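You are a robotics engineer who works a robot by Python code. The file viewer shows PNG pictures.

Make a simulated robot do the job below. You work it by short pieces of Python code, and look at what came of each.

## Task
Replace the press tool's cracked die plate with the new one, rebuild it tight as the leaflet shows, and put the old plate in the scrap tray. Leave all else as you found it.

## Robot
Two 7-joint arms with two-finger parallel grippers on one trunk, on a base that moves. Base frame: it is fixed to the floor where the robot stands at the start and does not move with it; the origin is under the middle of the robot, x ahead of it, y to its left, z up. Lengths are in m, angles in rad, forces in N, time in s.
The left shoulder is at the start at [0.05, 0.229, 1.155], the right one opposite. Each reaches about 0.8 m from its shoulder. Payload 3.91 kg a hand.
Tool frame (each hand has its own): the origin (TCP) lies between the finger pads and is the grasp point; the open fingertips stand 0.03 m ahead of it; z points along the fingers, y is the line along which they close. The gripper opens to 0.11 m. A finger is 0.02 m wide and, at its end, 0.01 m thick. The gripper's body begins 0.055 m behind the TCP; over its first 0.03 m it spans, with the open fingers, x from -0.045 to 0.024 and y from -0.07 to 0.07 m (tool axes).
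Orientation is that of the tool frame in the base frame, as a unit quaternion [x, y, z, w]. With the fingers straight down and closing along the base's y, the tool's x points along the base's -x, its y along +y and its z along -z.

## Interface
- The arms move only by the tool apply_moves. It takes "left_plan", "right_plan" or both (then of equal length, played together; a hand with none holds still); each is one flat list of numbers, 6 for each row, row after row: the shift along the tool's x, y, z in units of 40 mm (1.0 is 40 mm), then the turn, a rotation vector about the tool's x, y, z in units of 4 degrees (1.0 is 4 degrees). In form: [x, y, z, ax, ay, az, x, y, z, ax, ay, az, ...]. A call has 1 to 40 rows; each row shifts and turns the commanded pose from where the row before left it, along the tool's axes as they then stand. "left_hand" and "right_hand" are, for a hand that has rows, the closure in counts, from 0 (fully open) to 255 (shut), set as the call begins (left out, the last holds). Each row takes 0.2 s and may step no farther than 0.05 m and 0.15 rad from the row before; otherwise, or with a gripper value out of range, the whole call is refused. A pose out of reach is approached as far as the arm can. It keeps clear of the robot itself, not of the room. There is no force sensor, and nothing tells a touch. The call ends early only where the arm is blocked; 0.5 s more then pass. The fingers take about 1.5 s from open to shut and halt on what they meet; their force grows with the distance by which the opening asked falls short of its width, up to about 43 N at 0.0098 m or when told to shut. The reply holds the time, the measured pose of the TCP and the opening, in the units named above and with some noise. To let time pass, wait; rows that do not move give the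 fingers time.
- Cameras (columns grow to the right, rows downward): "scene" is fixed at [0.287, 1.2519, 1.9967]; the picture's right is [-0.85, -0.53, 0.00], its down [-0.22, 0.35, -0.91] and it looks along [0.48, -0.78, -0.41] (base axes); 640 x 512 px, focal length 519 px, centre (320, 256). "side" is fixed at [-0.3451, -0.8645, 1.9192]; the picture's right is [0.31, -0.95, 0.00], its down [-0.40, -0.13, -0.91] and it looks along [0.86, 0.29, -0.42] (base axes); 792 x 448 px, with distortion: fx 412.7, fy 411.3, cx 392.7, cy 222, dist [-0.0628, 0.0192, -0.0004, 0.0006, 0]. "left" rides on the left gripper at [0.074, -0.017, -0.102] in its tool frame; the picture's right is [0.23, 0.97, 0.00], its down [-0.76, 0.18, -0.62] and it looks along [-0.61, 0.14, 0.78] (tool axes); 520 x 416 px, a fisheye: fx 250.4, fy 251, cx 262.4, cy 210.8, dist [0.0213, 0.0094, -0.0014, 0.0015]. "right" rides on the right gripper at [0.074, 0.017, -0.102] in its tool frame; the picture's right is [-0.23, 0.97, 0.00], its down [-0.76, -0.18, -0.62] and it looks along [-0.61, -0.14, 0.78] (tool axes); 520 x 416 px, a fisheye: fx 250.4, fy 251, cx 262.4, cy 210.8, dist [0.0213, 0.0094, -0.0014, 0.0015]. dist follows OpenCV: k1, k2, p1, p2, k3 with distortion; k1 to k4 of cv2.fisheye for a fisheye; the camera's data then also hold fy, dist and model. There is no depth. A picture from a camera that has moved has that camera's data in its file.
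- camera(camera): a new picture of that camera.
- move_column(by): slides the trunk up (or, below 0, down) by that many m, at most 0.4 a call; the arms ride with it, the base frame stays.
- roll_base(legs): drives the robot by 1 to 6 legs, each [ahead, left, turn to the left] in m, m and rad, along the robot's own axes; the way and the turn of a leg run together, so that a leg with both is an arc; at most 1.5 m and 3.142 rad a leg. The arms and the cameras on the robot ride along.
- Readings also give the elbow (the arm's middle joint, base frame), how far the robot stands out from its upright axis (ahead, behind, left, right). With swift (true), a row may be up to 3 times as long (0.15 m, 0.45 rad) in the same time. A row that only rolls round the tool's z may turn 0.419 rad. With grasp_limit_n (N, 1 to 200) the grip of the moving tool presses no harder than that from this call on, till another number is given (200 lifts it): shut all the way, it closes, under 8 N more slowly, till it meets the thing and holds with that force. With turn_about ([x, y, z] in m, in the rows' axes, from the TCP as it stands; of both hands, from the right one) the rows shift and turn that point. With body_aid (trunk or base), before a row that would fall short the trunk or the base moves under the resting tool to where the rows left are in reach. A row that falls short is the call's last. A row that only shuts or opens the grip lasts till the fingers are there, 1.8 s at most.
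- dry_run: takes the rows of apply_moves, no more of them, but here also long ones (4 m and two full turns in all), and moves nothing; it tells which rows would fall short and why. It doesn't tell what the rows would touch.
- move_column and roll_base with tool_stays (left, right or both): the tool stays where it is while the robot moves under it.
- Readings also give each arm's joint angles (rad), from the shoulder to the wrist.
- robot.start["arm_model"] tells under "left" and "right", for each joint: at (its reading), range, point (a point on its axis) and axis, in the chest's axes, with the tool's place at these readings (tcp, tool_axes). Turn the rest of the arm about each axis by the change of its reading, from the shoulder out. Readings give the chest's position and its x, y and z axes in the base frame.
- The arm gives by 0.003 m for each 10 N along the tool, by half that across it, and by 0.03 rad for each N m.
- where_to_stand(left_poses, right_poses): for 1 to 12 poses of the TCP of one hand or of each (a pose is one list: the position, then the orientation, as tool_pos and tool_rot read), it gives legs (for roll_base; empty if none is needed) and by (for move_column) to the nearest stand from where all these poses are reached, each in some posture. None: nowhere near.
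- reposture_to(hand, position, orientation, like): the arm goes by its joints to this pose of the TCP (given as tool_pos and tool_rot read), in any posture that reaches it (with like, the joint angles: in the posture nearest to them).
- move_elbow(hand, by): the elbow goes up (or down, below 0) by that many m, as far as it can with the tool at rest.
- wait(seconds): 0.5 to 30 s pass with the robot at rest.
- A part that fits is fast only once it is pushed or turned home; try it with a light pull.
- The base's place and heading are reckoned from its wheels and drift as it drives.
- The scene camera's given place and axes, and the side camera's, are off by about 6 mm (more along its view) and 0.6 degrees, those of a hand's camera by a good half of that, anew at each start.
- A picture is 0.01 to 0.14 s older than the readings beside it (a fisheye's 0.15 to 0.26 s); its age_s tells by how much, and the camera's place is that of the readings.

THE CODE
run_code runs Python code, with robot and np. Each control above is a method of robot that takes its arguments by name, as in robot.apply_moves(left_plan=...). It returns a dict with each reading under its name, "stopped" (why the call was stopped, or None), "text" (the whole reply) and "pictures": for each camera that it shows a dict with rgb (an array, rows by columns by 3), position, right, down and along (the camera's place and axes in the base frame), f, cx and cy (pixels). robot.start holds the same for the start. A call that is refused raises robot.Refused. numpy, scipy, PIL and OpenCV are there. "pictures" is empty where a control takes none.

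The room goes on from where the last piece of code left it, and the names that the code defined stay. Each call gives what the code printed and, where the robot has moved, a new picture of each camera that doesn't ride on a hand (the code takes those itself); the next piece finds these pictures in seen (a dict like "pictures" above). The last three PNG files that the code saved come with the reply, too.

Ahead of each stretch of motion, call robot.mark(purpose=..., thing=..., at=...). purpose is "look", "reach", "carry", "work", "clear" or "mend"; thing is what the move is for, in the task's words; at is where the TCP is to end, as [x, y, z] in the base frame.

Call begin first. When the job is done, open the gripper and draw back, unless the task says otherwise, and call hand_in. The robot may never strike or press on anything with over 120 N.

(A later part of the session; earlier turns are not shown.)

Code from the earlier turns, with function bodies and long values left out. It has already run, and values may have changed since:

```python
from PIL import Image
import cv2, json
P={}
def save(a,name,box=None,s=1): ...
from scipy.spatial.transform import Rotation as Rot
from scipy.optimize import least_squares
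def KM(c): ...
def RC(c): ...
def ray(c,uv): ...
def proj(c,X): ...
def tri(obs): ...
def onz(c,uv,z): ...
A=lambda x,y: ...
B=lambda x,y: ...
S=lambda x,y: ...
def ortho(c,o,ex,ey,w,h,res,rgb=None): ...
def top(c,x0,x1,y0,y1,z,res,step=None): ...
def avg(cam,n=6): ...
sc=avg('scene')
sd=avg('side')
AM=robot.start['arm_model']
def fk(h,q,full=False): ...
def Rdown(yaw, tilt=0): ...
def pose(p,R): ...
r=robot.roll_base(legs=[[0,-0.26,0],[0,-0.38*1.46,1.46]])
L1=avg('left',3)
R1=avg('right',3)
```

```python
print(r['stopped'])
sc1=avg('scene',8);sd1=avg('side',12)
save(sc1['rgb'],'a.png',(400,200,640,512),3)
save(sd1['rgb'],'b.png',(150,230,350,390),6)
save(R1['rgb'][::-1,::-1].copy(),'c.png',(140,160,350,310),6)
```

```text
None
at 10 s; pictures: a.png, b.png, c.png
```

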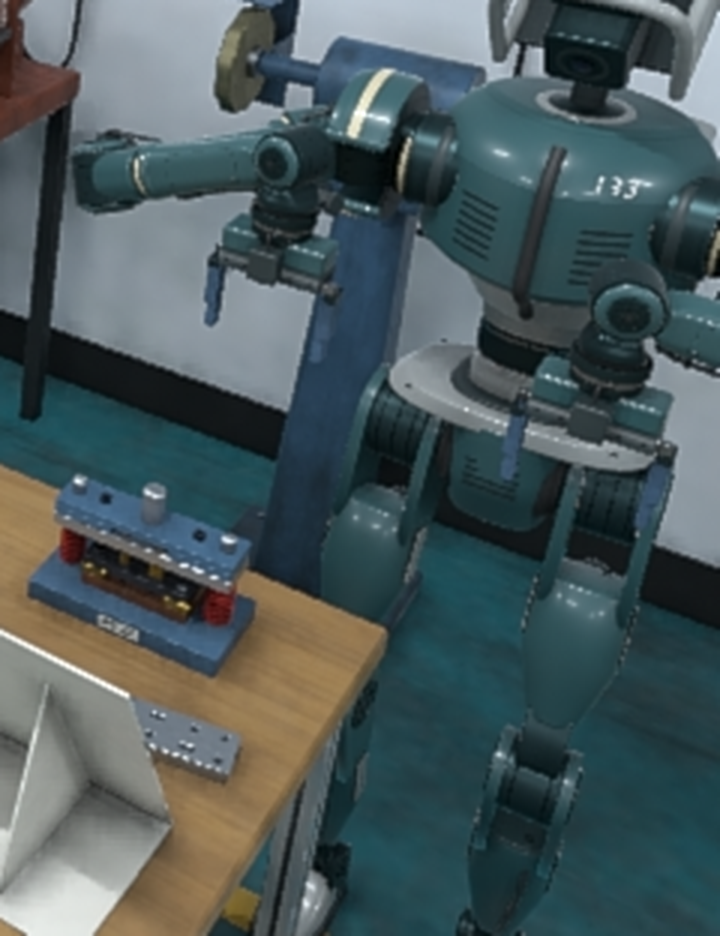

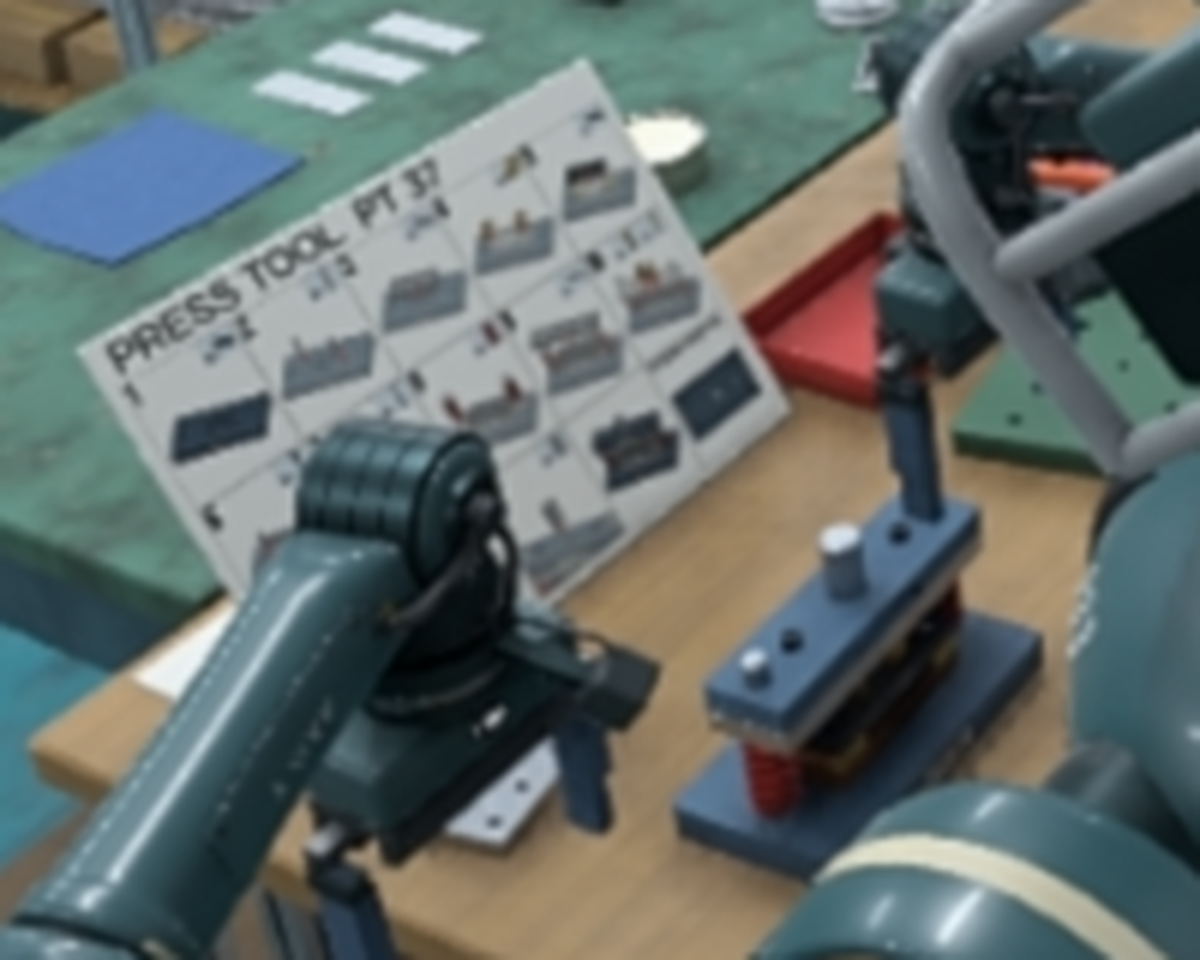

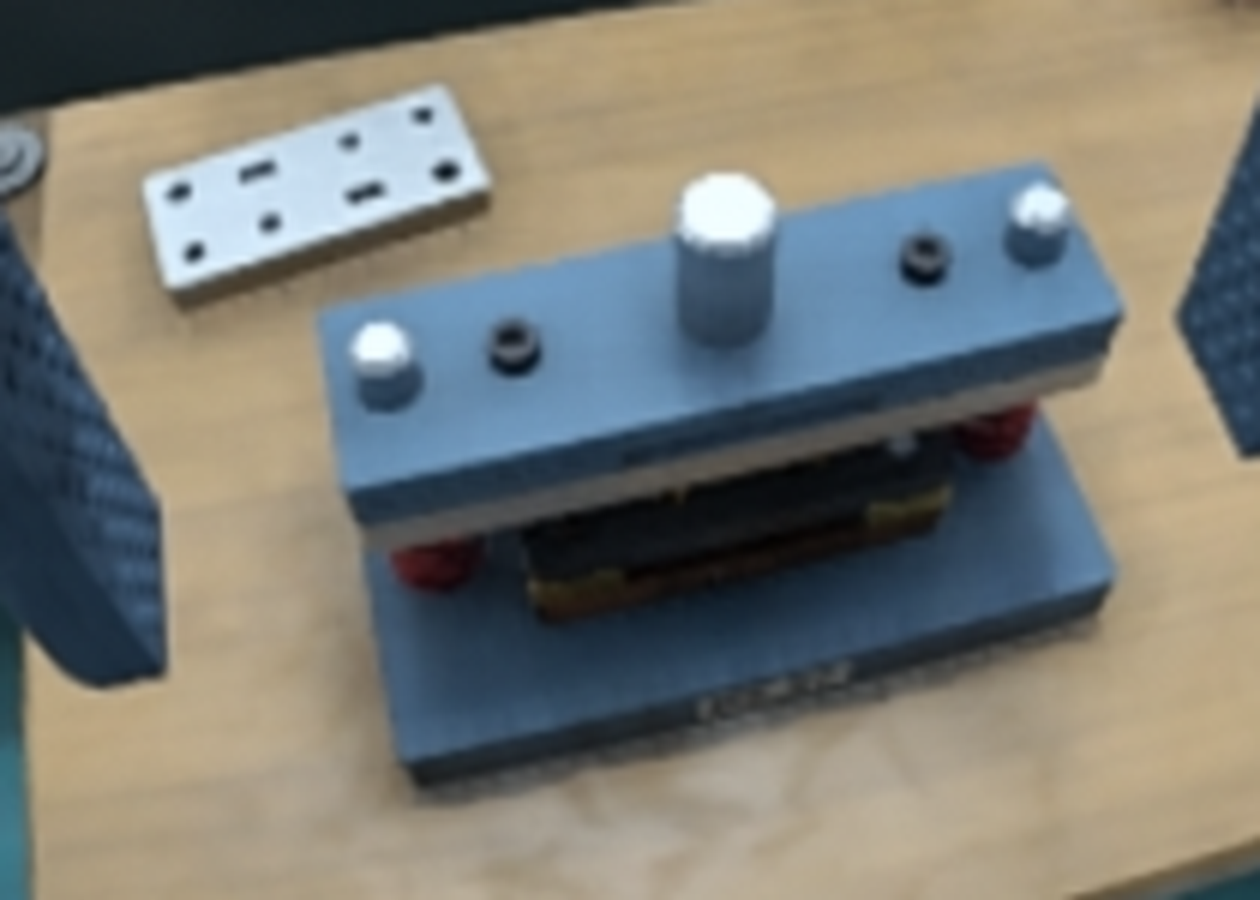

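```python
print('shank',tri([(R1,(258.3,219.8)),(L1,(5.5,170))]))
print('corner',tri([(R1,(372,74)),(L1,(171,59))]), onz(R1,(372,74),.835))
print('edge',onz(R1,(100,143),.835),onz(R1,(10,190),.835))
def ik(h,X,T,q0,w_elb=None,it=60):
    lo,hi=np.array(AM[h]['range']).T; lo=lo+.04;hi=hi-.04
    def f(q):
        x,t=fk(h,q)
        return np.r_[(x-X)*10,Rot.from_matrix(T.T@t).as_rotvec(),(q-q0)*.003]
    s=least_squares(f,np.clip(q0,lo+1e-4,hi-1e-4),bounds=(lo,hi),max_nfev=it)
    e=f(s.x);return s.x,np.linalg.norm(e[:3])/10,np.linalg.norm(e[3:6])
def tochest(st,p,R):
    Rc=Rot.from_euler('z',st[2]).as_matrix();return Rc.T@(np.array(p)-[st[0],st[1],st[3]]),Rc.T@R
T_={'press lo':([.66,-.145,.86],1.57),'press hi':([.66,-.145,1.17],1.57),'scrL hi':([.59,-.14,1.15],1.57),'scrR hi':([.73,-.15,1.15],1.57),'key':([1.128,-.078,.97],1.57),'key hi':([1.128,-.078,1.05],1.57),'rack':([1.05,-.08,.87],1.6),'rack2':([.97,-.2,.87],1.6),'new':([.56,.03,.85],1.57),'tray':([1.07,.06,.86],1.5),'mid':([.85,-.1,.86],1.57)}
for st in [(.66,-.53,1.46,1.2),(.72,-.54,1.46,1.2),(.72,-.54,1.46,1.27),(.78,-.55,1.46,1.2)]:
    print(st)
    for h in('left','right'):
        o=[]
        for n,(p,y) in T_.items():
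            X,T=tochest(st,p,Rdown(y));q,e,a=ik(h,X,T,np.array(AM[h]['at']))
            o.append('%s:%s'%(n,'ok(%.1f,%.1f,%.1f)'%(q[3],q[5],q[6]) if e<.001 and a<.01 else 'NO %.3f/%.2f'%(e,a)))
        print(' ',h,o)
```

```text
shank (array([ 0.6478, -0.1589,  1.0045]), array([0.2841, 0.266 ]))
corner (array([ 0.403 , -0.2683,  0.8542]), array([0.7753, 0.8814])) [ 0.3961 -0.2622  0.835 ]
edge [ 0.9407 -0.3397  0.835 ] [ 1.3707 -0.3945  0.835 ]
(0.66, -0.53, 1.46, 1.2)
  left ['press lo:ok(1.8,1.5,-1.6)', 'press hi:ok(1.8,1.9,-1.5)', 'scrL hi:ok(1.9,1.9,-1.6)', 'scrR hi:ok(1.6,1.9,-1.5)', 'key:NO 0.095/0.93', 'key hi:NO 0.089/0.94', 'rack:NO 0.058/0.70', 'rack2:NO 0.018/0.32', 'new:ok(1.2,1.4,-2.3)', 'tray:NO 0.114/0.89', 'mid:ok(0.9,1.4,-1.8)']
  right ['press lo:ok(1.6,1.6,-1.8)', 'press hi:ok(1.6,1.9,-1.7)', 'scrL hi:ok(1.4,1.9,-1.7)', 'scrR hi:ok(1.8,2.0,-1.7)', 'key:ok(1.4,1.6,-2.9)', 'key hi:ok(1.4,1.8,-2.9)', 'rack:ok(1.5,1.5,-2.8)', 'rack2:ok(2.1,1.4,-2.3)', 'new:NO 0.013/0.22', 'tray:NO 0.004/0.10', 'mid:ok(1.7,1.5,-2.2)']
(0.72, -0.54, 1.46, 1.2)
  left ['press lo:ok(1.9,1.5,-1.7)', 'press hi:ok(1.9,2.0,-1.6)', 'scrL hi:ok(2.0,2.0,-1.8)', 'scrR hi:ok(1.8,1.9,-1.5)', 'key:NO 0.059/0.75', 'key hi:NO 0.055/0.76', 'rack:NO 0.033/0.49', 'rack2:NO 0.004/0.07', 'new:ok(1.2,1.4,-2.4)', 'tray:NO 0.080/0.77', 'mid:ok(1.2,1.5,-1.8)']
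  right ['press lo:ok(1.4,1.6,-1.8)', 'press hi:ok(1.4,2.0,-1.7)', 'scrL hi:ok(1.1,1.9,-1.8)', 'scrR hi:ok(1.6,2.0,-1.7)', 'key:ok(1.5,1.7,-2.8)', 'key hi:ok(1.5,1.8,-2.8)', 'rack:ok(1.5,1.5,-2.6)', 'rack2:ok(2.1,1.5,-2.2)', 'new:NO 0.028/0.43', 'tray:NO 0.002/0.04', 'mid:ok(1.6,1.6,-2.1)']
(0.72, -0.54, 1.46, 1.27)
  left ['press lo:ok(1.8,1.3,-1.8)', 'press hi:ok(2.0,1.9,-1.6)', 'scrL hi:ok(2.1,1.8,-1.8)', 'scrR hi:ok(1.9,1.8,-1.5)', 'key:NO 0.066/0.76', 'key hi:NO 0.059/0.75', 'rack:NO 0.042/0.54', 'rack2:NO 0.006/0.11', 'new:ok(1.0,1.2,-2.5)', 'tray:NO 0.100/0.79', 'mid:ok(1.0,1.3,-1.9)']
  right ['press lo:ok(1.2,1.4,-1.9)', 'press hi:ok(1.5,1.9,-1.7)', 'scrL hi:ok(1.2,1.7,-1.8)', 'scrR hi:ok(1.7,1.9,-1.7)', 'key:ok(1.4,1.5,-2.8)', 'key hi:ok(1.5,1.7,-2.8)', 'rack:ok(1.4,1.3,-2.7)', 'rack2:ok(1.9,1.4,-2.2)', 'new:NO 0.039/0.49', 'tray:NO 0.005/0.11', 'mid:ok(1.5,1.4,-2.2)']
(0.78, -0.55, 1.46, 1.2)
  left ['press lo:ok(1.9,1.4,-1.8)', 'press hi:ok(1.9,2.0,-1.8)', 'scrL hi:ok(2.0,2.0,-1.9)', 'scrR hi:ok(1.9,1.9,-1.6)', 'key:NO 0.035/0.54', 'key hi:NO 0.033/0.54', 'rack:NO 0.016/0.28', 'rack2:ok(1.3,1.5,-1.5)', 'new:ok(1.2,1.4,-2.5)', 'tray:NO 0.053/0.64', 'mid:ok(1.4,1.5,-1.8)']
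  right ['press lo:ok(1.1,1.5,-1.9)', 'press hi:ok(1.1,2.0,-1.8)', 'scrL hi:NO 0.010/0.18', 'scrR hi:ok(1.4,1.8,-1.8)', 'key:ok(1.5,1.7,-2.6)', 'key hi:ok(1.5,1.9,-2.6)', 'rack:ok(1.5,1.5,-2.5)', 'rack2:ok(2.0,1.6,-2.1)', 'new:NO 0.051/0.63', 'tray:ok(0.4,1.3,-3.0)', 'mid:ok(1.5,1.6,-2.1)']
at 10 s; pictures: none, as the robot has not moved
```

```python
robot.mark(purpose="reach",thing="press tool (drive to the work stand)",at=[0.62,-0.14,1.135])
r=robot.roll_base(legs=[[0.129,-0.361,0.028]])
print(r['text'])
L2=avg('left',4);R2=avg('right',4)
def flip(c): return c['rgb'][::-1,::-1].copy()
save(flip(L2),'l.png',s=2);save(flip(R2),'r.png',s=2)
```

```text
time: 13.6
left_tool_pos: [0.6253, -0.1433, 1.1368]
left_tool_rot: [-0.667, 0.745, 0.001, 0.0]
left_opening: 0.1101
left_joint angles: [1.475, 0.67, -1.288, 1.997, -1.546, 1.805, -1.822]
left_elbow: [0.3421, -0.2065, 1.2558]
right_tool_pos: [0.9511, -0.2115, 1.1729]
right_tool_rot: [-0.667, 0.745, 0.001, -0.001]
right_opening: 0.11
right_joint angles: [1.326, 0.862, -0.96, 2.145, -1.473, 2.011, -1.887]
right_elbow: [1.1893, -0.3416, 1.2331]
trunk travel left (down, up): [-0.494, 0.009]
robot x, y, heading: [0.7081, -0.552, 1.46]
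stands out: [0.441, 0.295, 0.471, 0.524]
chest position: [0.7085, -0.551, 1.2734]
chest axes: [[0.1091, 0.994, 0.0], [-0.994, 0.1091, 0.0007], [0.0007, -0.0001, 1.0]]
at 14 s; pictures: scene, side, l.png, r.png
```

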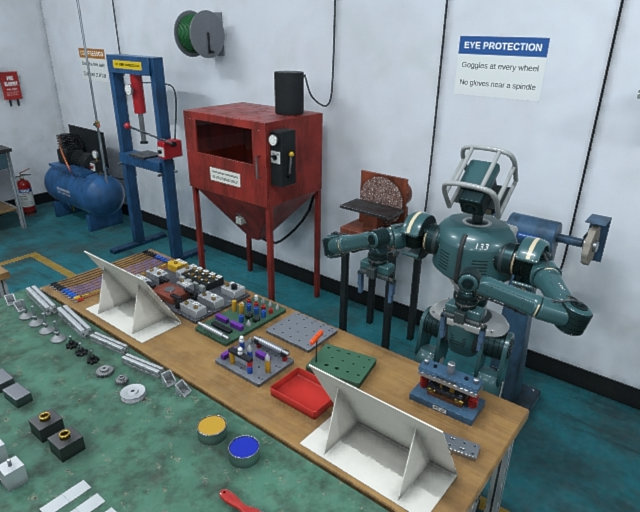

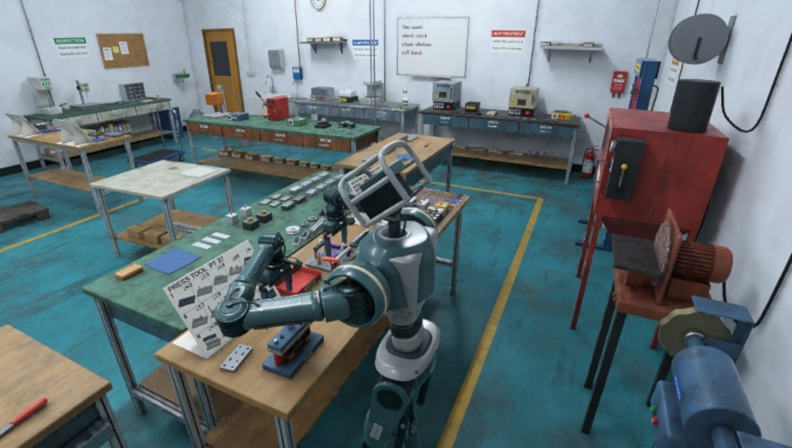

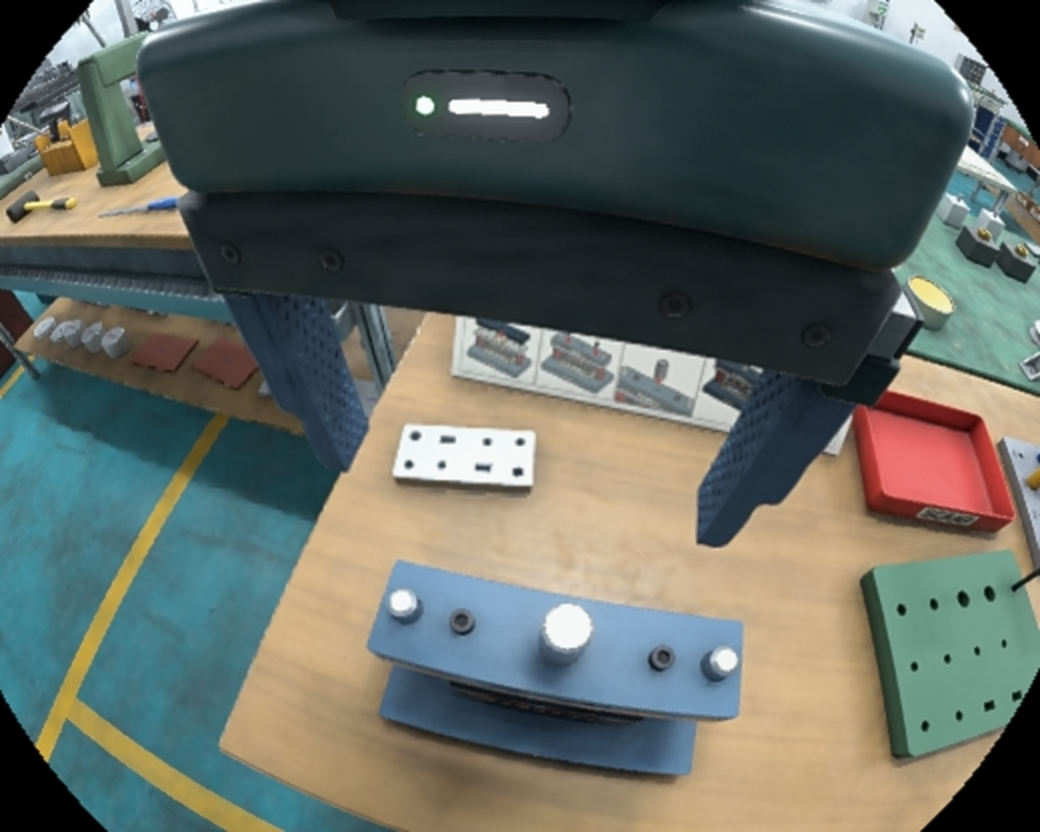

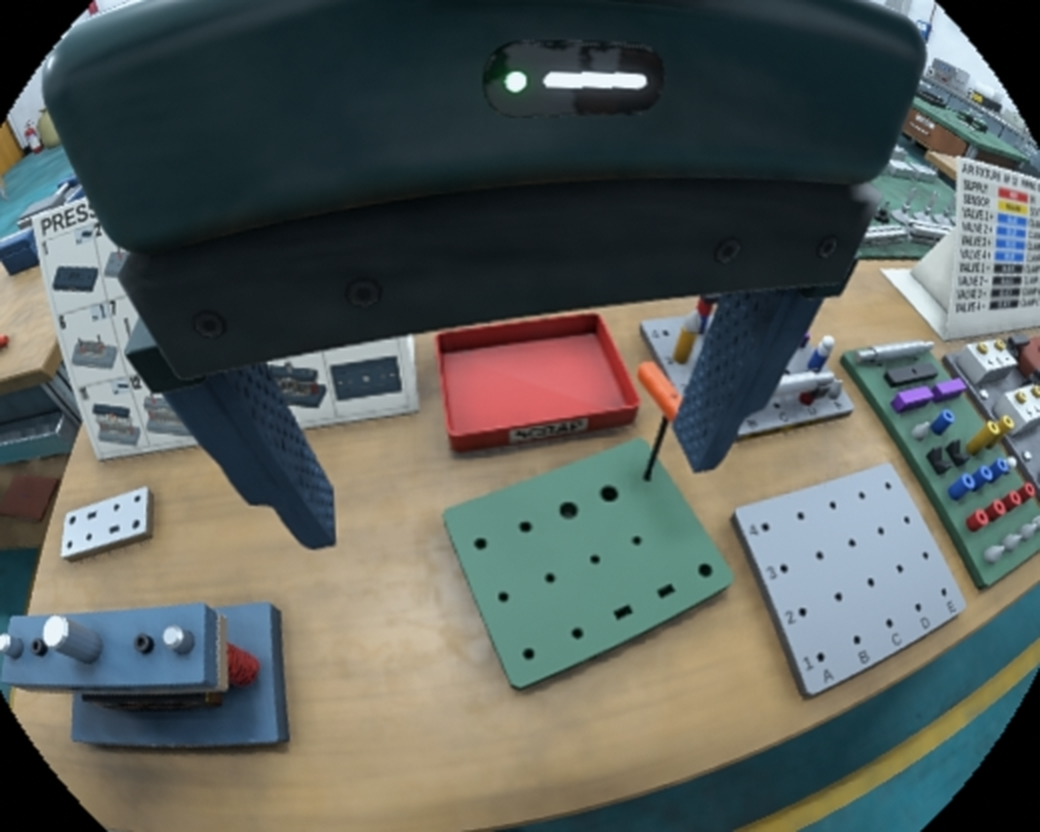

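```python
for i in range(4):
    rr=robot.camera(camera='left');c=rr['pictures']['left'];print(c['position'],c['right'],c['down'],c['along'],rr['taken'])
print(rr['text'])
F=lambda x,y:(519-(x/2-.25),415-(y/2-.25))  # from flipped 2x picture
print('BL',tri([(L2,F(452,376)),(R2,F(98,460))]))
print('BR',tri([(L2,F(838,452)),(R2,F(418,410))]))
print('shank',tri([(L2,F(567,626)),(R2,F(55,632))]))
print('pilR',tri([(L2,F(724,661)),(R2,F(174,637))]))
print('scrR',tri([(L2,F(662,656)),(R2,F(143,642))]))
print('baseFR',tri([(L2,F(692,770)),(R2,F(288,740))]))
print('rack h',tri([(L2,F(901,609)),(R2,F(481,543))]),tri([(L2,F(925,726)),(R2,F(528,653))]))
print('new',tri([(L2,F(409,464)),(R2,F(76,541))]),tri([(L2,F(520,441)),(R2,F(136,500))]))
S1=lambda x,y:(150+x/6-.5,230+y/6-.5)
print('TL',tri([(sd1,S1(78,348)),(sc,A(440,715))]),'TR',tri([(sd1,S1(585,58)),(sc,B(655,450))]))
import inspect
print([m for m in dir(robot) if not m.startswith('_')])
```

```text
[ 0.6333 -0.2178  1.2371] [-0.9928 -0.1194  0.0006] [-0.0931  0.7771  0.6224] [-0.0748  0.6179 -0.7827] 
[ 0.6333 -0.2178  1.2371] [-0.9928 -0.1194  0.0006] [-0.0931  0.7771  0.6224] [-0.0748  0.6179 -0.7827] 
[ 0.6333 -0.2178  1.2371] [-0.9928 -0.1194  0.0006] [-0.0931  0.7771  0.6224] [-0.0748  0.6179 -0.7827] 
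[ 0.6333 -0.2178  1.2371] [-0.9928 -0.1194  0.0006] [-0.0931  0.7771  0.6224] [-0.0748  0.6179 -0.7827] 
taken
BL (array([0.531 , 0.1132, 0.8658]), array([1.2528, 1.0451]))
BR (array([0.9374, 0.0643, 0.8568]), array([0.5993, 0.5756]))
shank (array([ 0.65  , -0.1618,  1.0133]), array([1.2158, 0.8262]))
pilR (array([ 0.7341, -0.1695,  0.9862]), array([0.9164, 0.7212]))
scrR (array([ 0.7028, -0.166 ,  0.9792]), array([0.9768, 0.7421]))
baseFR (array([ 0.7564, -0.2292,  0.8698]), array([2.1798, 1.8992]))
rack h (array([ 0.9555, -0.1104,  0.873 ]), array([0.8264, 0.8231])) (array([ 0.9608, -0.2139,  0.8756]), array([1.0613, 1.0808]))
new (array([0.5123, 0.0074, 0.8629]), array([1.5225, 1.2273])) (array([0.6086, 0.0325, 0.876 ]), array([0.1131, 0.093 ]))
TL (array([0.5414, 0.2885, 1.1105]), array([0.727 , 1.0868])) TR (array([0.9562, 0.2316, 1.1112]), array([0.8006, 1.2247]))
['Refused', 'start']
at 14 s; pictures: none, as the robot has not moved
```

```python
from scipy.spatial.transform import Slerp
Rstart=np.diag([-1.,1,-1])
MOUNT={'left':(np.array([.074,-.017,-.102]),Rstart.T@RC(P['left'])),'right':(np.array([.074,.017,-.102]),Rstart.T@RC(P['right']))}
def toolpose(c,h):
    t,Rm=MOUNT[h];R=RC(c)@Rm.T;return c['position']-R@t,R
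def rd(r,h): return np.array(r[h+'_tool_pos']),Rot.from_quat(r[h+'_tool_rot']).as_matrix()
CMD={'left':toolpose(L2,'left'),'right':toolpose(R2,'right')}
LOG=[];PICS={'L1':L1,'R1':R1,'L2':L2,'R2':R2};last=r
L2['h']='left';R2['h']='right'
def path(p0,R0,wps,v=.04,w=.12,blend=0.0,wz=None):
    """wps: list of (p,R[,v]); gives row poses, eased at both ends, corners rounded by blend"""
    ps=[np.array(p0,float)];Rs=[R0];ts=[0.]
    for wp in wps:
        p=np.array(wp[0],float);R=Rs[-1] if wp[1] is None else wp[1];vv=wp[2] if len(wp)>2 else v
        d=max(np.linalg.norm(p-ps[-1])/vv,Rot.from_matrix(Rs[-1].T@R).magnitude()/w,1e-3)
        ps.append(p);Rs.append(R);ts.append(ts[-1]+d)
    ps=np.array(ps);ts=np.array(ts);Tt=ts[-1]
    n=int(np.ceil(Tt+ (1 if Tt>2 else 0)));n=max(n,1)
    if n>=4:
        sp=np.ones(n);sp[0]=sp[-1]=.5
    else: sp=np.ones(n)
    s=np.cumsum(sp)/sp.sum()*Tt;s[-1]=Tt;s=np.minimum(s,Tt)
    sl=Slerp(ts,Rot.from_matrix(Rs))
    return [(np.array([np.interp(t,ts,ps[:,k]) for k in range(3)]),sl(t).as_matrix()) for t in s]
def torows(p,R,poses):
    out=[]
    for q,Q in poses:
        out.append(np.r_[R.T@(q-p)/.04,np.degrees(Rot.from_matrix(R.T@Q).as_rotvec())/4]);p,R=q,Q
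    return out
def flat(rows): return [float(x) for r_ in rows for x in r_]
def report(r,hs):
    for h in hs:
        p,R=rd(r,h);e=p-CMD[h][0];a=np.degrees(Rot.from_matrix(R@CMD[h][1].T).as_rotvec())
        print(h,'t',r['time'],'pos',p,'err mm',(e*1e3).round(1),'deg',a.round(2),'open',r[h+'_opening'],'q',np.round(r[h+'_joint angles'],2))
    extra=[k for k in r if k not in robot.start]
    if r['stopped'] or extra: print('STOPPED',r['stopped'],{k:r[k] for k in extra})
def play(poses,hand=None,quiet=False,**kw):
    """poses: {hand: [(p,R),...]}"""
    global last
    n=max(len(v) for v in poses.values())
    for h in poses: poses[h]=list(poses[h])+[poses[h][-1]]*(n-len(poses[h]))
    for i in range(0,n,40):
        a={h+'_plan':flat(torows(*CMD[h],poses[h][i:i+40])) for h in poses}
        for h,x in (hand or {}).items():
            if x is not None: a[h+'_hand']=x
        last=robot.apply_moves(**a,**kw)
        for h in poses: CMD[h]=poses[h][min(i+40,n)-1]
        LOG.append((dict(CMD),{k:v for k,v in last.items() if k!='pictures'}))
        if last['stopped']: break
    if not quiet or last['stopped']: report(last,poses)
    return last
def go(h,wps,hand=None,v=.04,w=.12,quiet=False,**kw):
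    return play({h:path(*CMD[h],wps,v,w)},{h:hand},quiet,**kw)
def dry(h,wps,v=.04,w=.12):
    ps=path(*CMD[h],wps,v,w)
    if len(ps)>40: ps=ps[1::2]+[ps[-1]]
    rr=robot.dry_run(**{h+'_plan':flat(torows(*CMD[h],ps))});print(len(ps),rr['text']);return rr
def snap(h,name,n=4,show=True,s=2):
    c=avg(h,n);c['h']=h;c['cmd']=CMD[h];c['open']=last[h+'_opening'];PICS[name]=c
    p,R=toolpose(c,h);print(name,'cam-tool',p,'vs cmd mm',((p-CMD[h][0])*1e3).round(1),'deg',np.degrees(Rot.from_matrix(R@CMD[h][1].T).as_rotvec()).round(2))
    if show: save(flip(c),name+'.png',s=s)
    return c
LC=np.array([.74,.171,.975]);Lu=np.array([.993,-.118,0]);Lv=np.array([.055,.47,.881]);Ln=np.cross(Lu,Lv)
def lookpose(pt,dist,tilt,yaw=1.46):
    R=Rdown(yaw,tilt);return pt+dist*Ln-R@MOUNT['left'][0],R
pA=lookpose(LC+0.01*Lv,.22,np.radians(50),1.46-.05);print(pA[0])
dry('left',[pA])
```

```text
[0.721 0.11  1.079]
9 every row is in reach
at 14 s; pictures: scene, side
```

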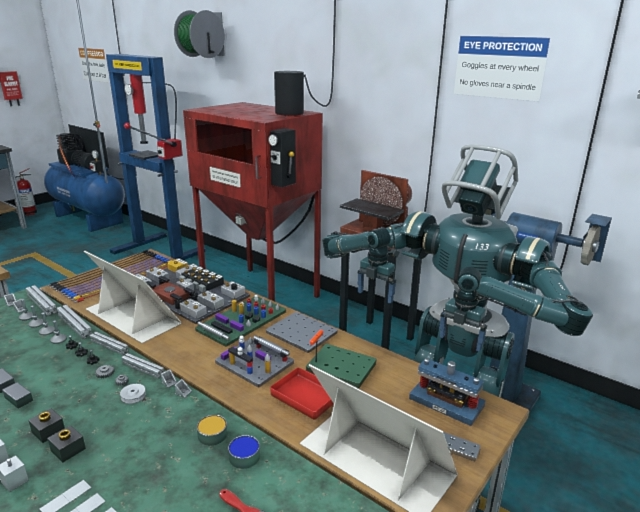

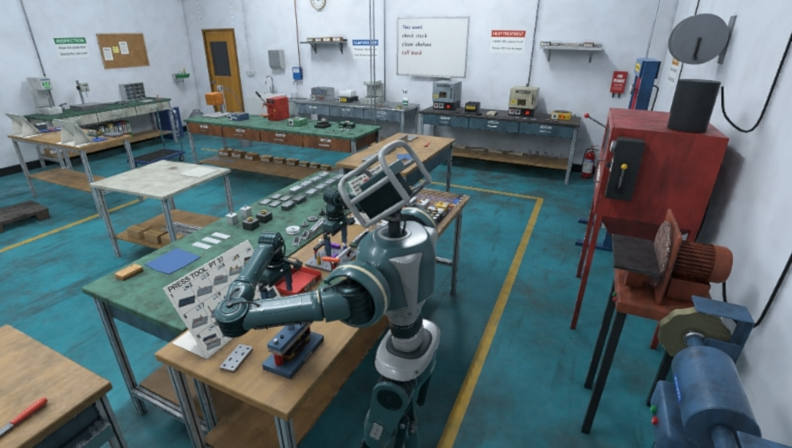

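```python
robot.mark(purpose="look",thing="leaflet",at=list(pA[0]))
go('left',[pA])
L3=snap('left','L3',8)
def leaf(c,name,u0=-.22,u1=.22,v0=-.16,v1=.16,res=.0003):
    Image.fromarray(ortho(c,LC+u0*Lu+v1*Lv,Lu,-Lv,u1-u0,v1-v0,res)).save(name)
leaf(L3,'leaf.png')
```

```text
left t 15.9 pos [0.7201 0.1093 1.079 ] err mm [-0.9 -0.7 -0. ] deg [-0.29  0.05 -0.45] open 0.1101 q [ 1.4   0.35 -1.56  1.38 -2.52  1.08 -1.92]
STOPPED None {"left joints allow a turn about the tool's z of": [1.745, -5.236]}
L3 cam-tool [0.7192 0.1091 1.0808] vs cmd mm [-1.8 -1.   1.7] deg [-0.21 -0.03 -0.22]
at 16 s; pictures: scene, side, L3.png, leaf.png
```

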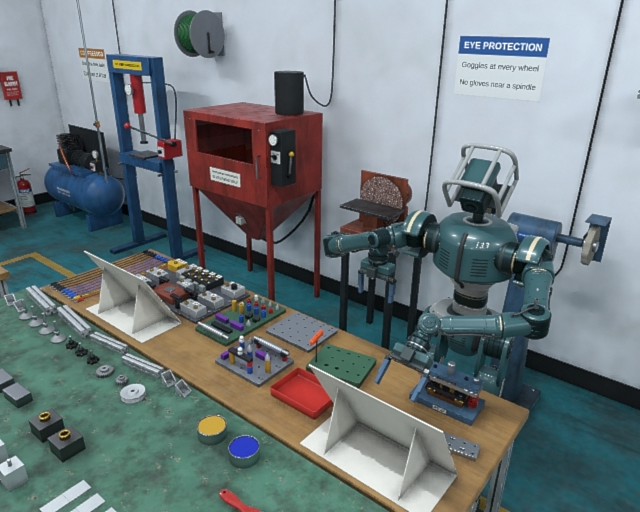

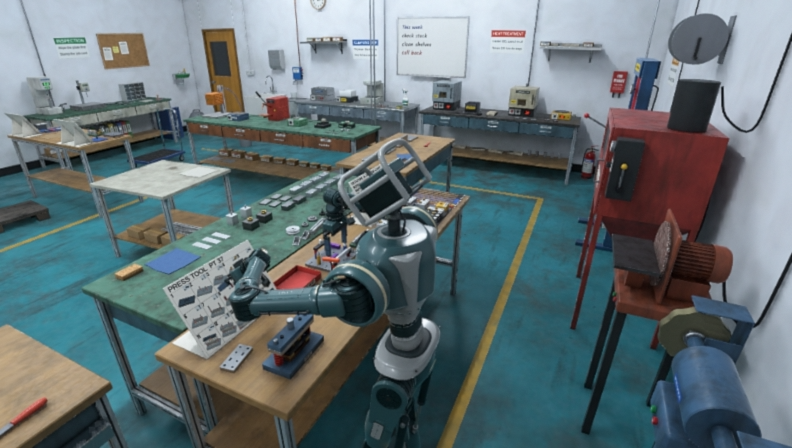

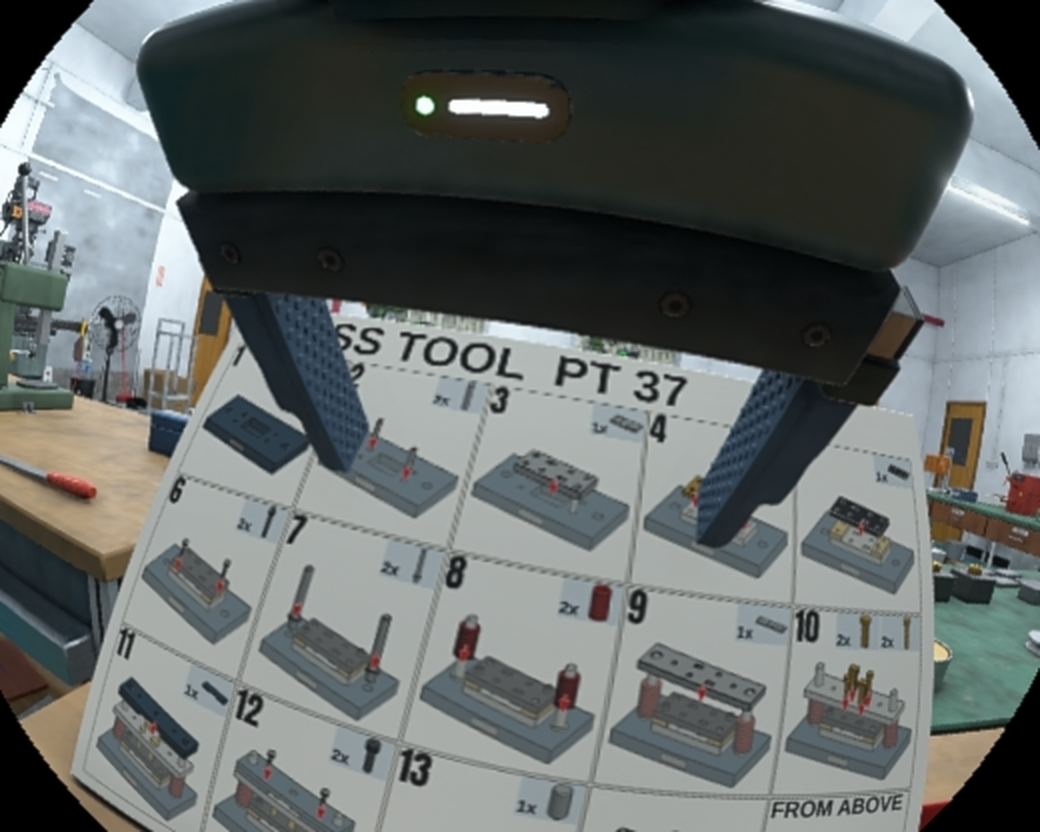

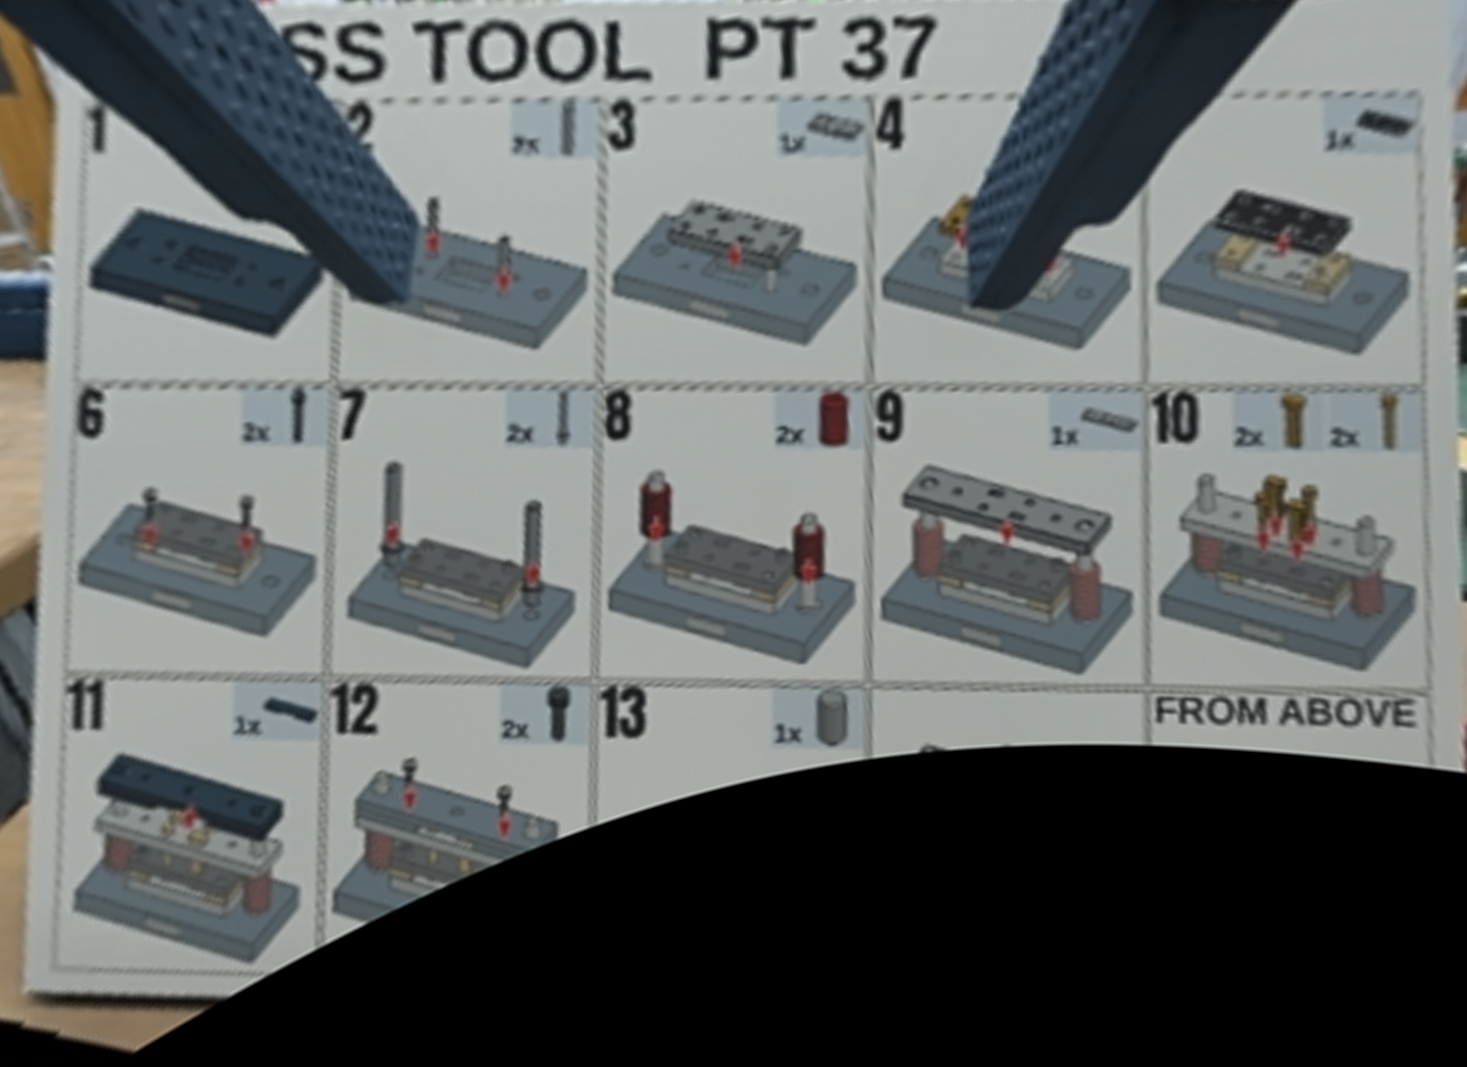

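```python
def report(r,hs):
    for h in hs:
        p,R=rd(r,h);e=p-CMD[h][0];a=np.degrees(Rot.from_matrix(R@CMD[h][1].T).as_rotvec())
        print(h,'t',r['time'],'pos',p,'err mm',(e*1e3).round(1),'deg',a.round(2),'open',r[h+'_opening'],'q',np.round(r[h+'_joint angles'],2),'chest z',r['chest position'][2])
    extra=[k for k in r if k not in robot.start and 'allow a turn' not in k]
    if r['stopped'] or extra: print('STOPPED',r['stopped'],{k:r[k] for k in extra})
pB=lookpose(LC+0.085*Lu-0.04*Lv,.2,np.radians(47),1.46+.05);print(pB[0])
robot.mark(purpose="look",thing="leaflet",at=list(pB[0]))
go('left',[pB])
L4=snap('left','L4',8)
leaf(L4,'leaf.png',-.06,.23,-.16,.14,.00022)
```

```text
[0.792  0.0931 1.019 ]
left t 17.0 pos [0.7915 0.0915 1.0176] err mm [-0.5 -1.6 -1.4] deg [ 0.14  0.06 -0.11] open 0.1101 q [ 1.31  0.07 -1.6   1.12 -2.6   1.14 -1.77] chest z 1.2789
L4 cam-tool [0.7911 0.0914 1.0183] vs cmd mm [-0.9 -1.6 -0.7] deg [ 0.28 -0.05 -0.04]
at 17 s; pictures: scene, side, L4.png, leaf.png
```

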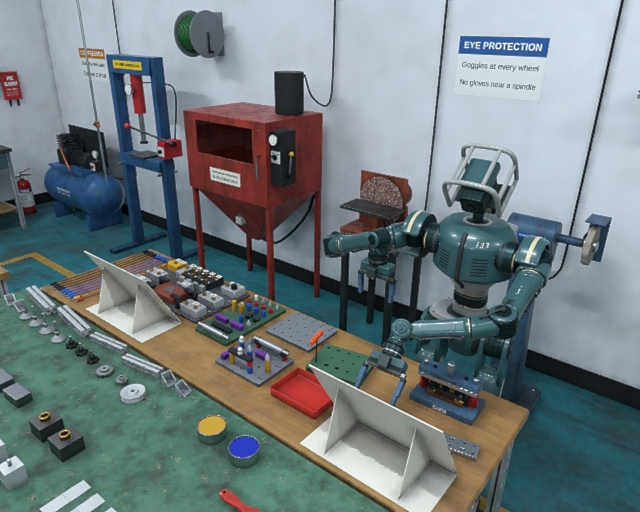

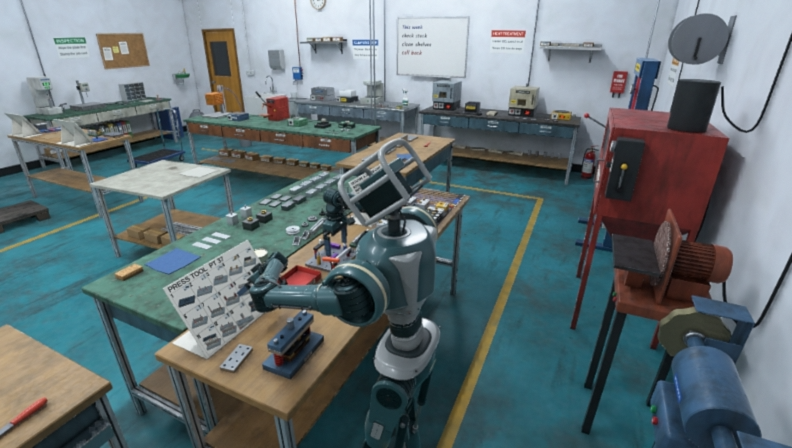

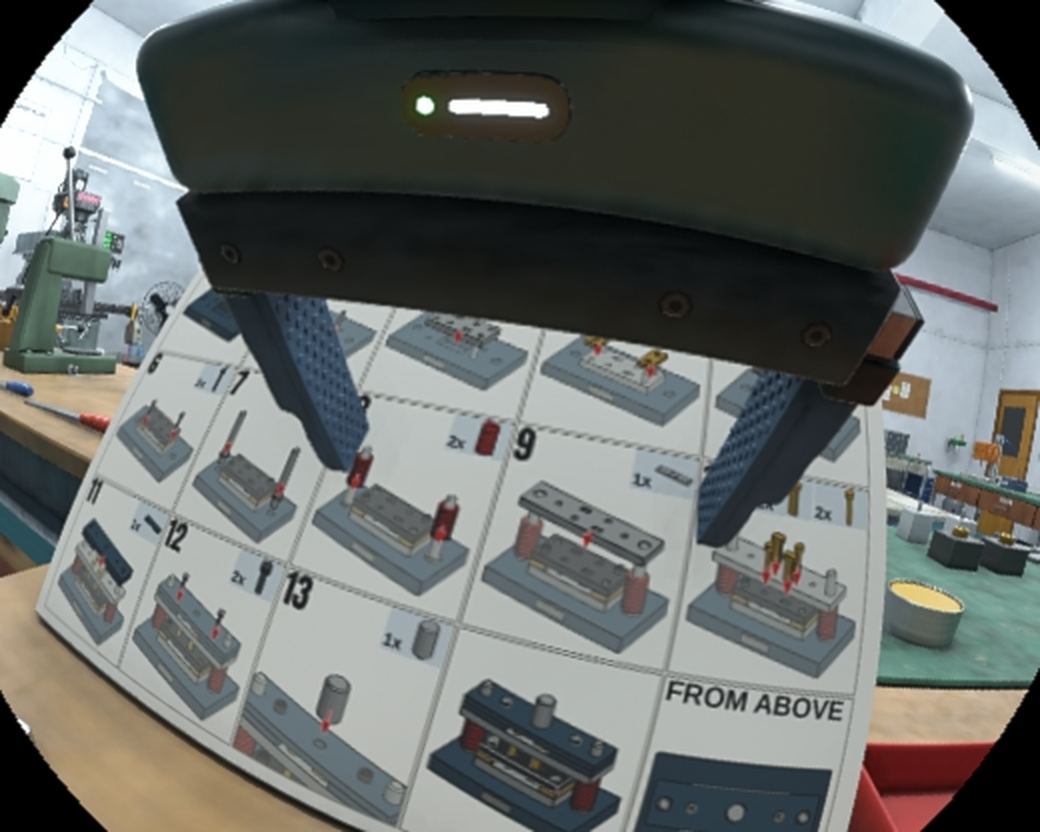

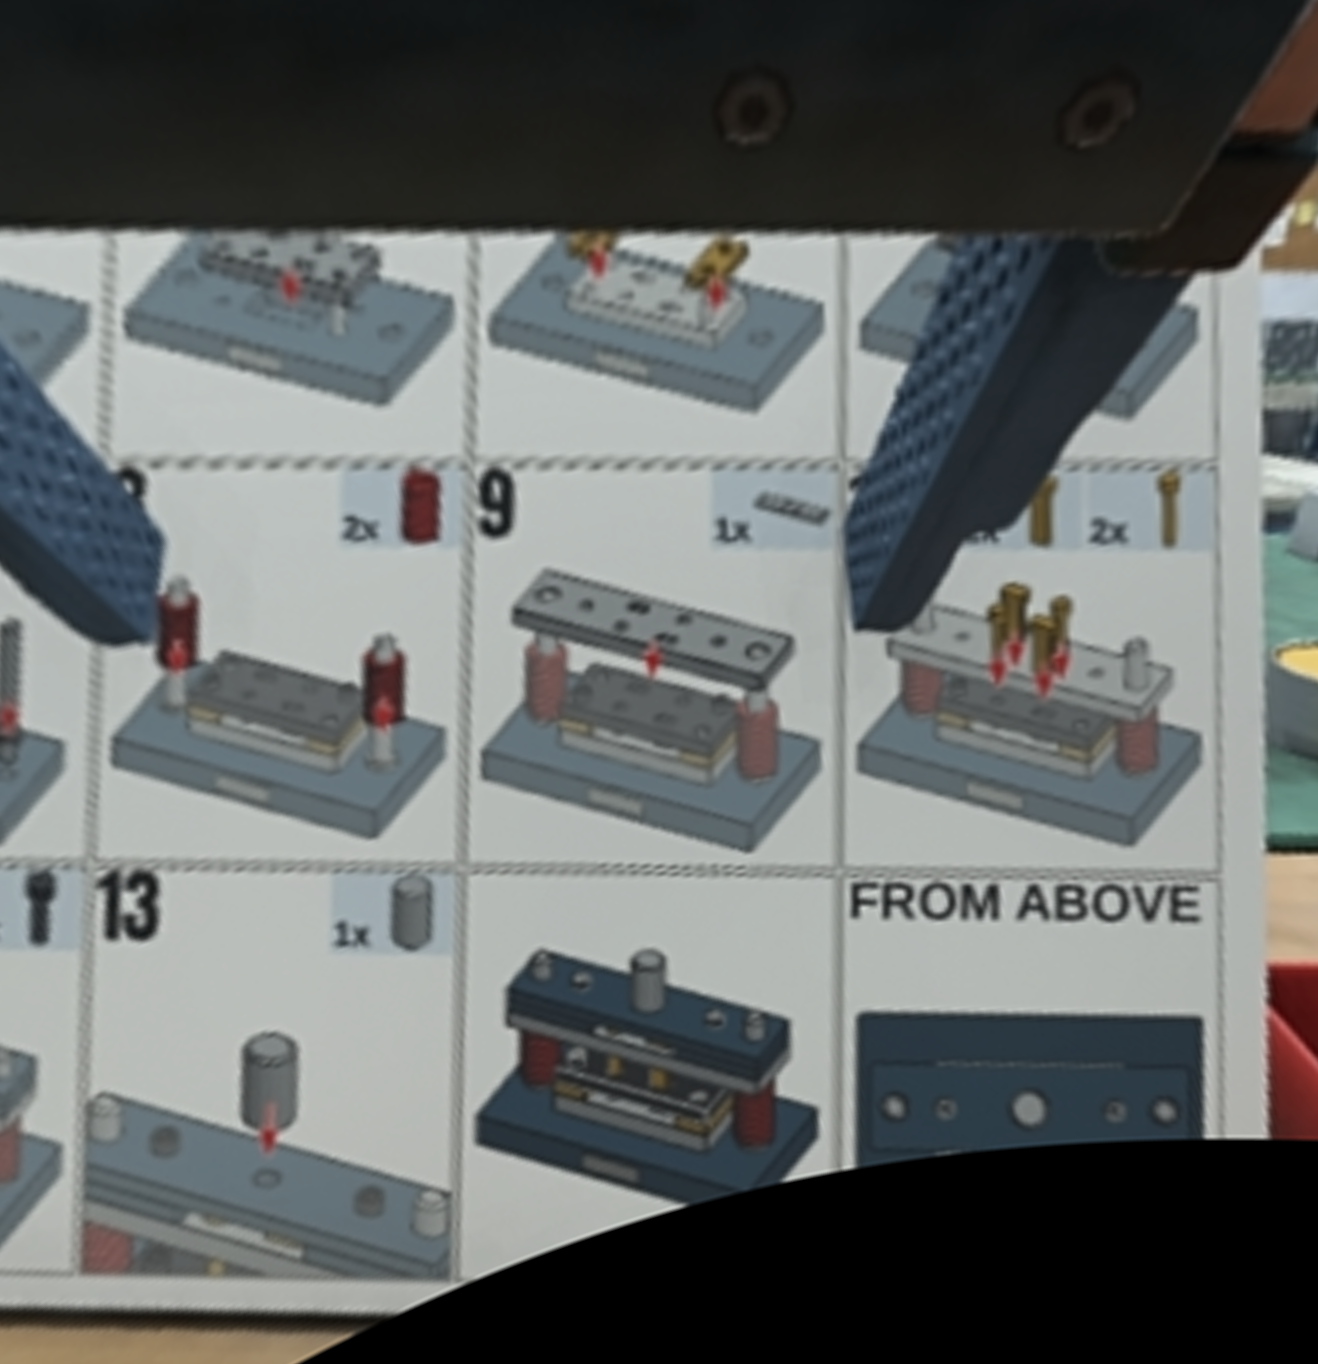

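```python
def fkpose(r,h):
    X,T=fk(h,np.array(r[h+'_joint angles']));Rc=np.array(r['chest axes']).T
    return np.array(r['chest position'])+Rc@X,Rc@T
for i in range(4):
    rr=robot.wait(seconds=.5)
    for h in('left','right'):
        c=robot.camera(camera=h)['pictures'][h];p,R=toolpose(c,h);p2,R2_=rd(rr,h);p3,R3=fkpose(rr,h)
        dv=lambda R:np.degrees(Rot.from_matrix(R@CMD[h][1].T).as_rotvec()).round(2)
        print(h,'cam',((p-CMD[h][0])*1e3).round(1),dv(R),'rd',((p2-CMD[h][0])*1e3).round(1),dv(R2_),'fk',((p3-CMD[h][0])*1e3).round(1),dv(R3),rr['chest position'],rr['robot x, y, heading'])
```

```text
left cam [-1.1 -1.6 -0.4] [ 0.26 -0.09 -0.12] rd [-0.7 -1.7 -1.2] [ 0.22 -0.02 -0.15] fk [-0.5 -0.3 -0.3] [ 0.16 -0.   -0.15] [0.7086, -0.5502, 1.2789] [0.7078, -0.5521, 1.46]
right cam [-1.9  0.8  1.4] [ 0.01 -0.12  0.07] rd [-0.8  1.4 -0.4] [ 0.02 -0.09  0.16] fk [-0.4  1.   0.2] [-0.04 -0.09  0.05] [0.7086, -0.5502, 1.2789] [0.7078, -0.5521, 1.46]
left cam [-1.2 -1.5 -0.3] [ 0.27 -0.09 -0.11] rd [-0.8 -1.6 -1. ] [ 0.22 -0.02 -0.15] fk [-0.5 -0.1  0.3] [ 0.22 -0.01 -0.14] [0.7086, -0.5502, 1.2789] [0.7078, -0.5521, 1.46]
right cam [-1.8  0.8  1.4] [-0.   -0.13  0.06] rd [-0.8  1.4 -0.4] [ 0.02 -0.09  0.  ] fk [-0.5  1.   0.2] [-0.04 -0.09  0.06] [0.7086, -0.5502, 1.2789] [0.7078, -0.5521, 1.46]
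left cam [-1.3 -1.5 -0.3] [ 0.27 -0.09 -0.1 ] rd [-0.9 -1.5 -1. ] [ 0.22 -0.02 -0.15] fk [-0.5 -0.1  0.3] [ 0.22 -0.01 -0.14] [0.7086, -0.5502, 1.2789] [0.7078, -0.5521, 1.46]
right cam [-1.8  0.8  1.4] [ 0.   -0.13  0.06] rd [-0.8  1.4 -0.4] [ 0.02 -0.09  0.  ] fk [-0.5  1.   0.2] [-0.04 -0.09  0.06] [0.7086, -0.5502, 1.2789] [0.7078, -0.5521, 1.46]
left cam [-1.3 -1.5 -0.3] [ 0.27 -0.09 -0.11] rd [-0.9 -1.6 -1.1] [ 0.22 -0.02 -0.15] fk [-0.5 -0.1  0.3] [ 0.22 -0.01 -0.14] [0.7086, -0.5502, 1.2789] [0.7078, -0.5521, 1.46]
right cam [-1.9  0.8  1.4] [ 0.   -0.13  0.06] rd [-0.8  1.4 -0.4] [ 0.02 -0.09  0.  ] fk [-0.5  1.   0.2] [-0.04 -0.09  0.06] [0.7086, -0.5502, 1.2789] [0.7078, -0.5521, 1.46]
at 19 s; pictures: scene, side
```

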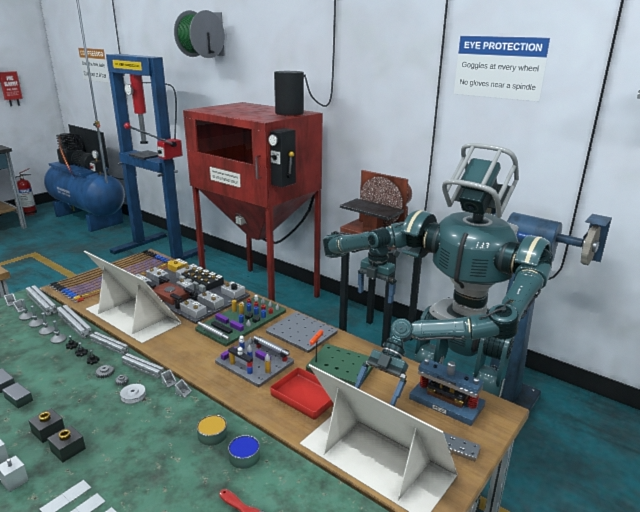

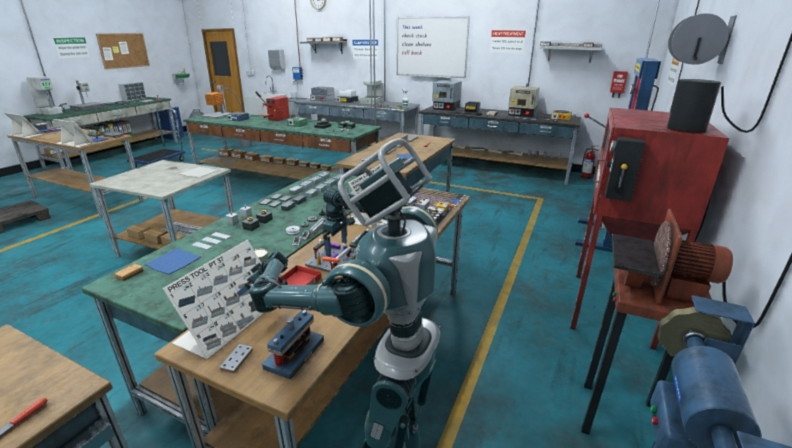

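```python
R3=snap('right','R3',8,show=False)
print('R2 rd',(rd(r,'right')[0]-CMD['right'][0])*1e3,'fk',(fkpose(r,'right')[0]-CMD['right'][0])*1e3)
g=lambda c:cv2.cvtColor(c['rgb'],cv2.COLOR_RGB2GRAY)
pts=np.array([F(481,543),F(528,653),F(609,494),F(705,570),F(143,642),F(76,541),F(821,657),F(568,510)],np.float32)
n,st,_=cv2.calcOpticalFlowPyrLK(g(R2),g(R3),pts.reshape(-1,1,2),None,winSize=(15,15),maxLevel=1)
print((n.reshape(-1,2)-pts).round(2).T)
X=np.array([onz(R2,p,.86) for p in pts]);print((proj(R3,X)-pts).round(2).T)
for h,c,rr in[('left',P['left'],robot.start),('right',P['right'],robot.start),('left',L2,r),('right',R2,r),('left',L3,LOG[0][1]),('left',L4,LOG[1][1])]:
    p,R=rd(rr,h);print(h,R.T@(c['position']-p)*1e3, (R.T@(fkpose(rr,h)[0]-p)*1e3))
```

```text
R3 cam-tool [ 0.9485 -0.2112  1.174 ] vs cmd mm [-1.9  0.8  1.4] deg [ 0.   -0.13  0.06]
R2 rd [0.72   0.5619 0.2684] fk [-0.9613  0.056  -0.4958]
[[ 0.7   0.55  0.68  0.67  0.62  0.41  0.65  0.68]
 [-0.21 -0.27 -0.25 -0.25  0.22 -0.24 -0.26 -0.29]]
[[-0.87 -0.84 -0.68 -0.48 -0.7  -0.52 -0.15 -0.75]
 [-0.51 -0.41 -0.65 -0.6  -0.25 -0.12 -0.49 -0.6 ]]
left [  74.6  -18.2 -102.9] [-1.8675  0.0277 -0.5417]
right [  74.2   17.8 -104.6] [-2.0647  1.2193 -0.3768]
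left [  73.0316  -16.0076 -100.4215] [0.1045 1.7996 2.117 ]
right [  74.5963   17.7792 -101.7386] [0.6879 1.6131 0.7689]
left [  73.005   -16.6767 -103.2785] [-0.8671 -0.5533 -0.0459]
left [  73.7805  -16.7718 -102.3259] [-1.7201 -0.4794 -0.0511]
at 19 s; pictures: none, as the robot has not moved
```

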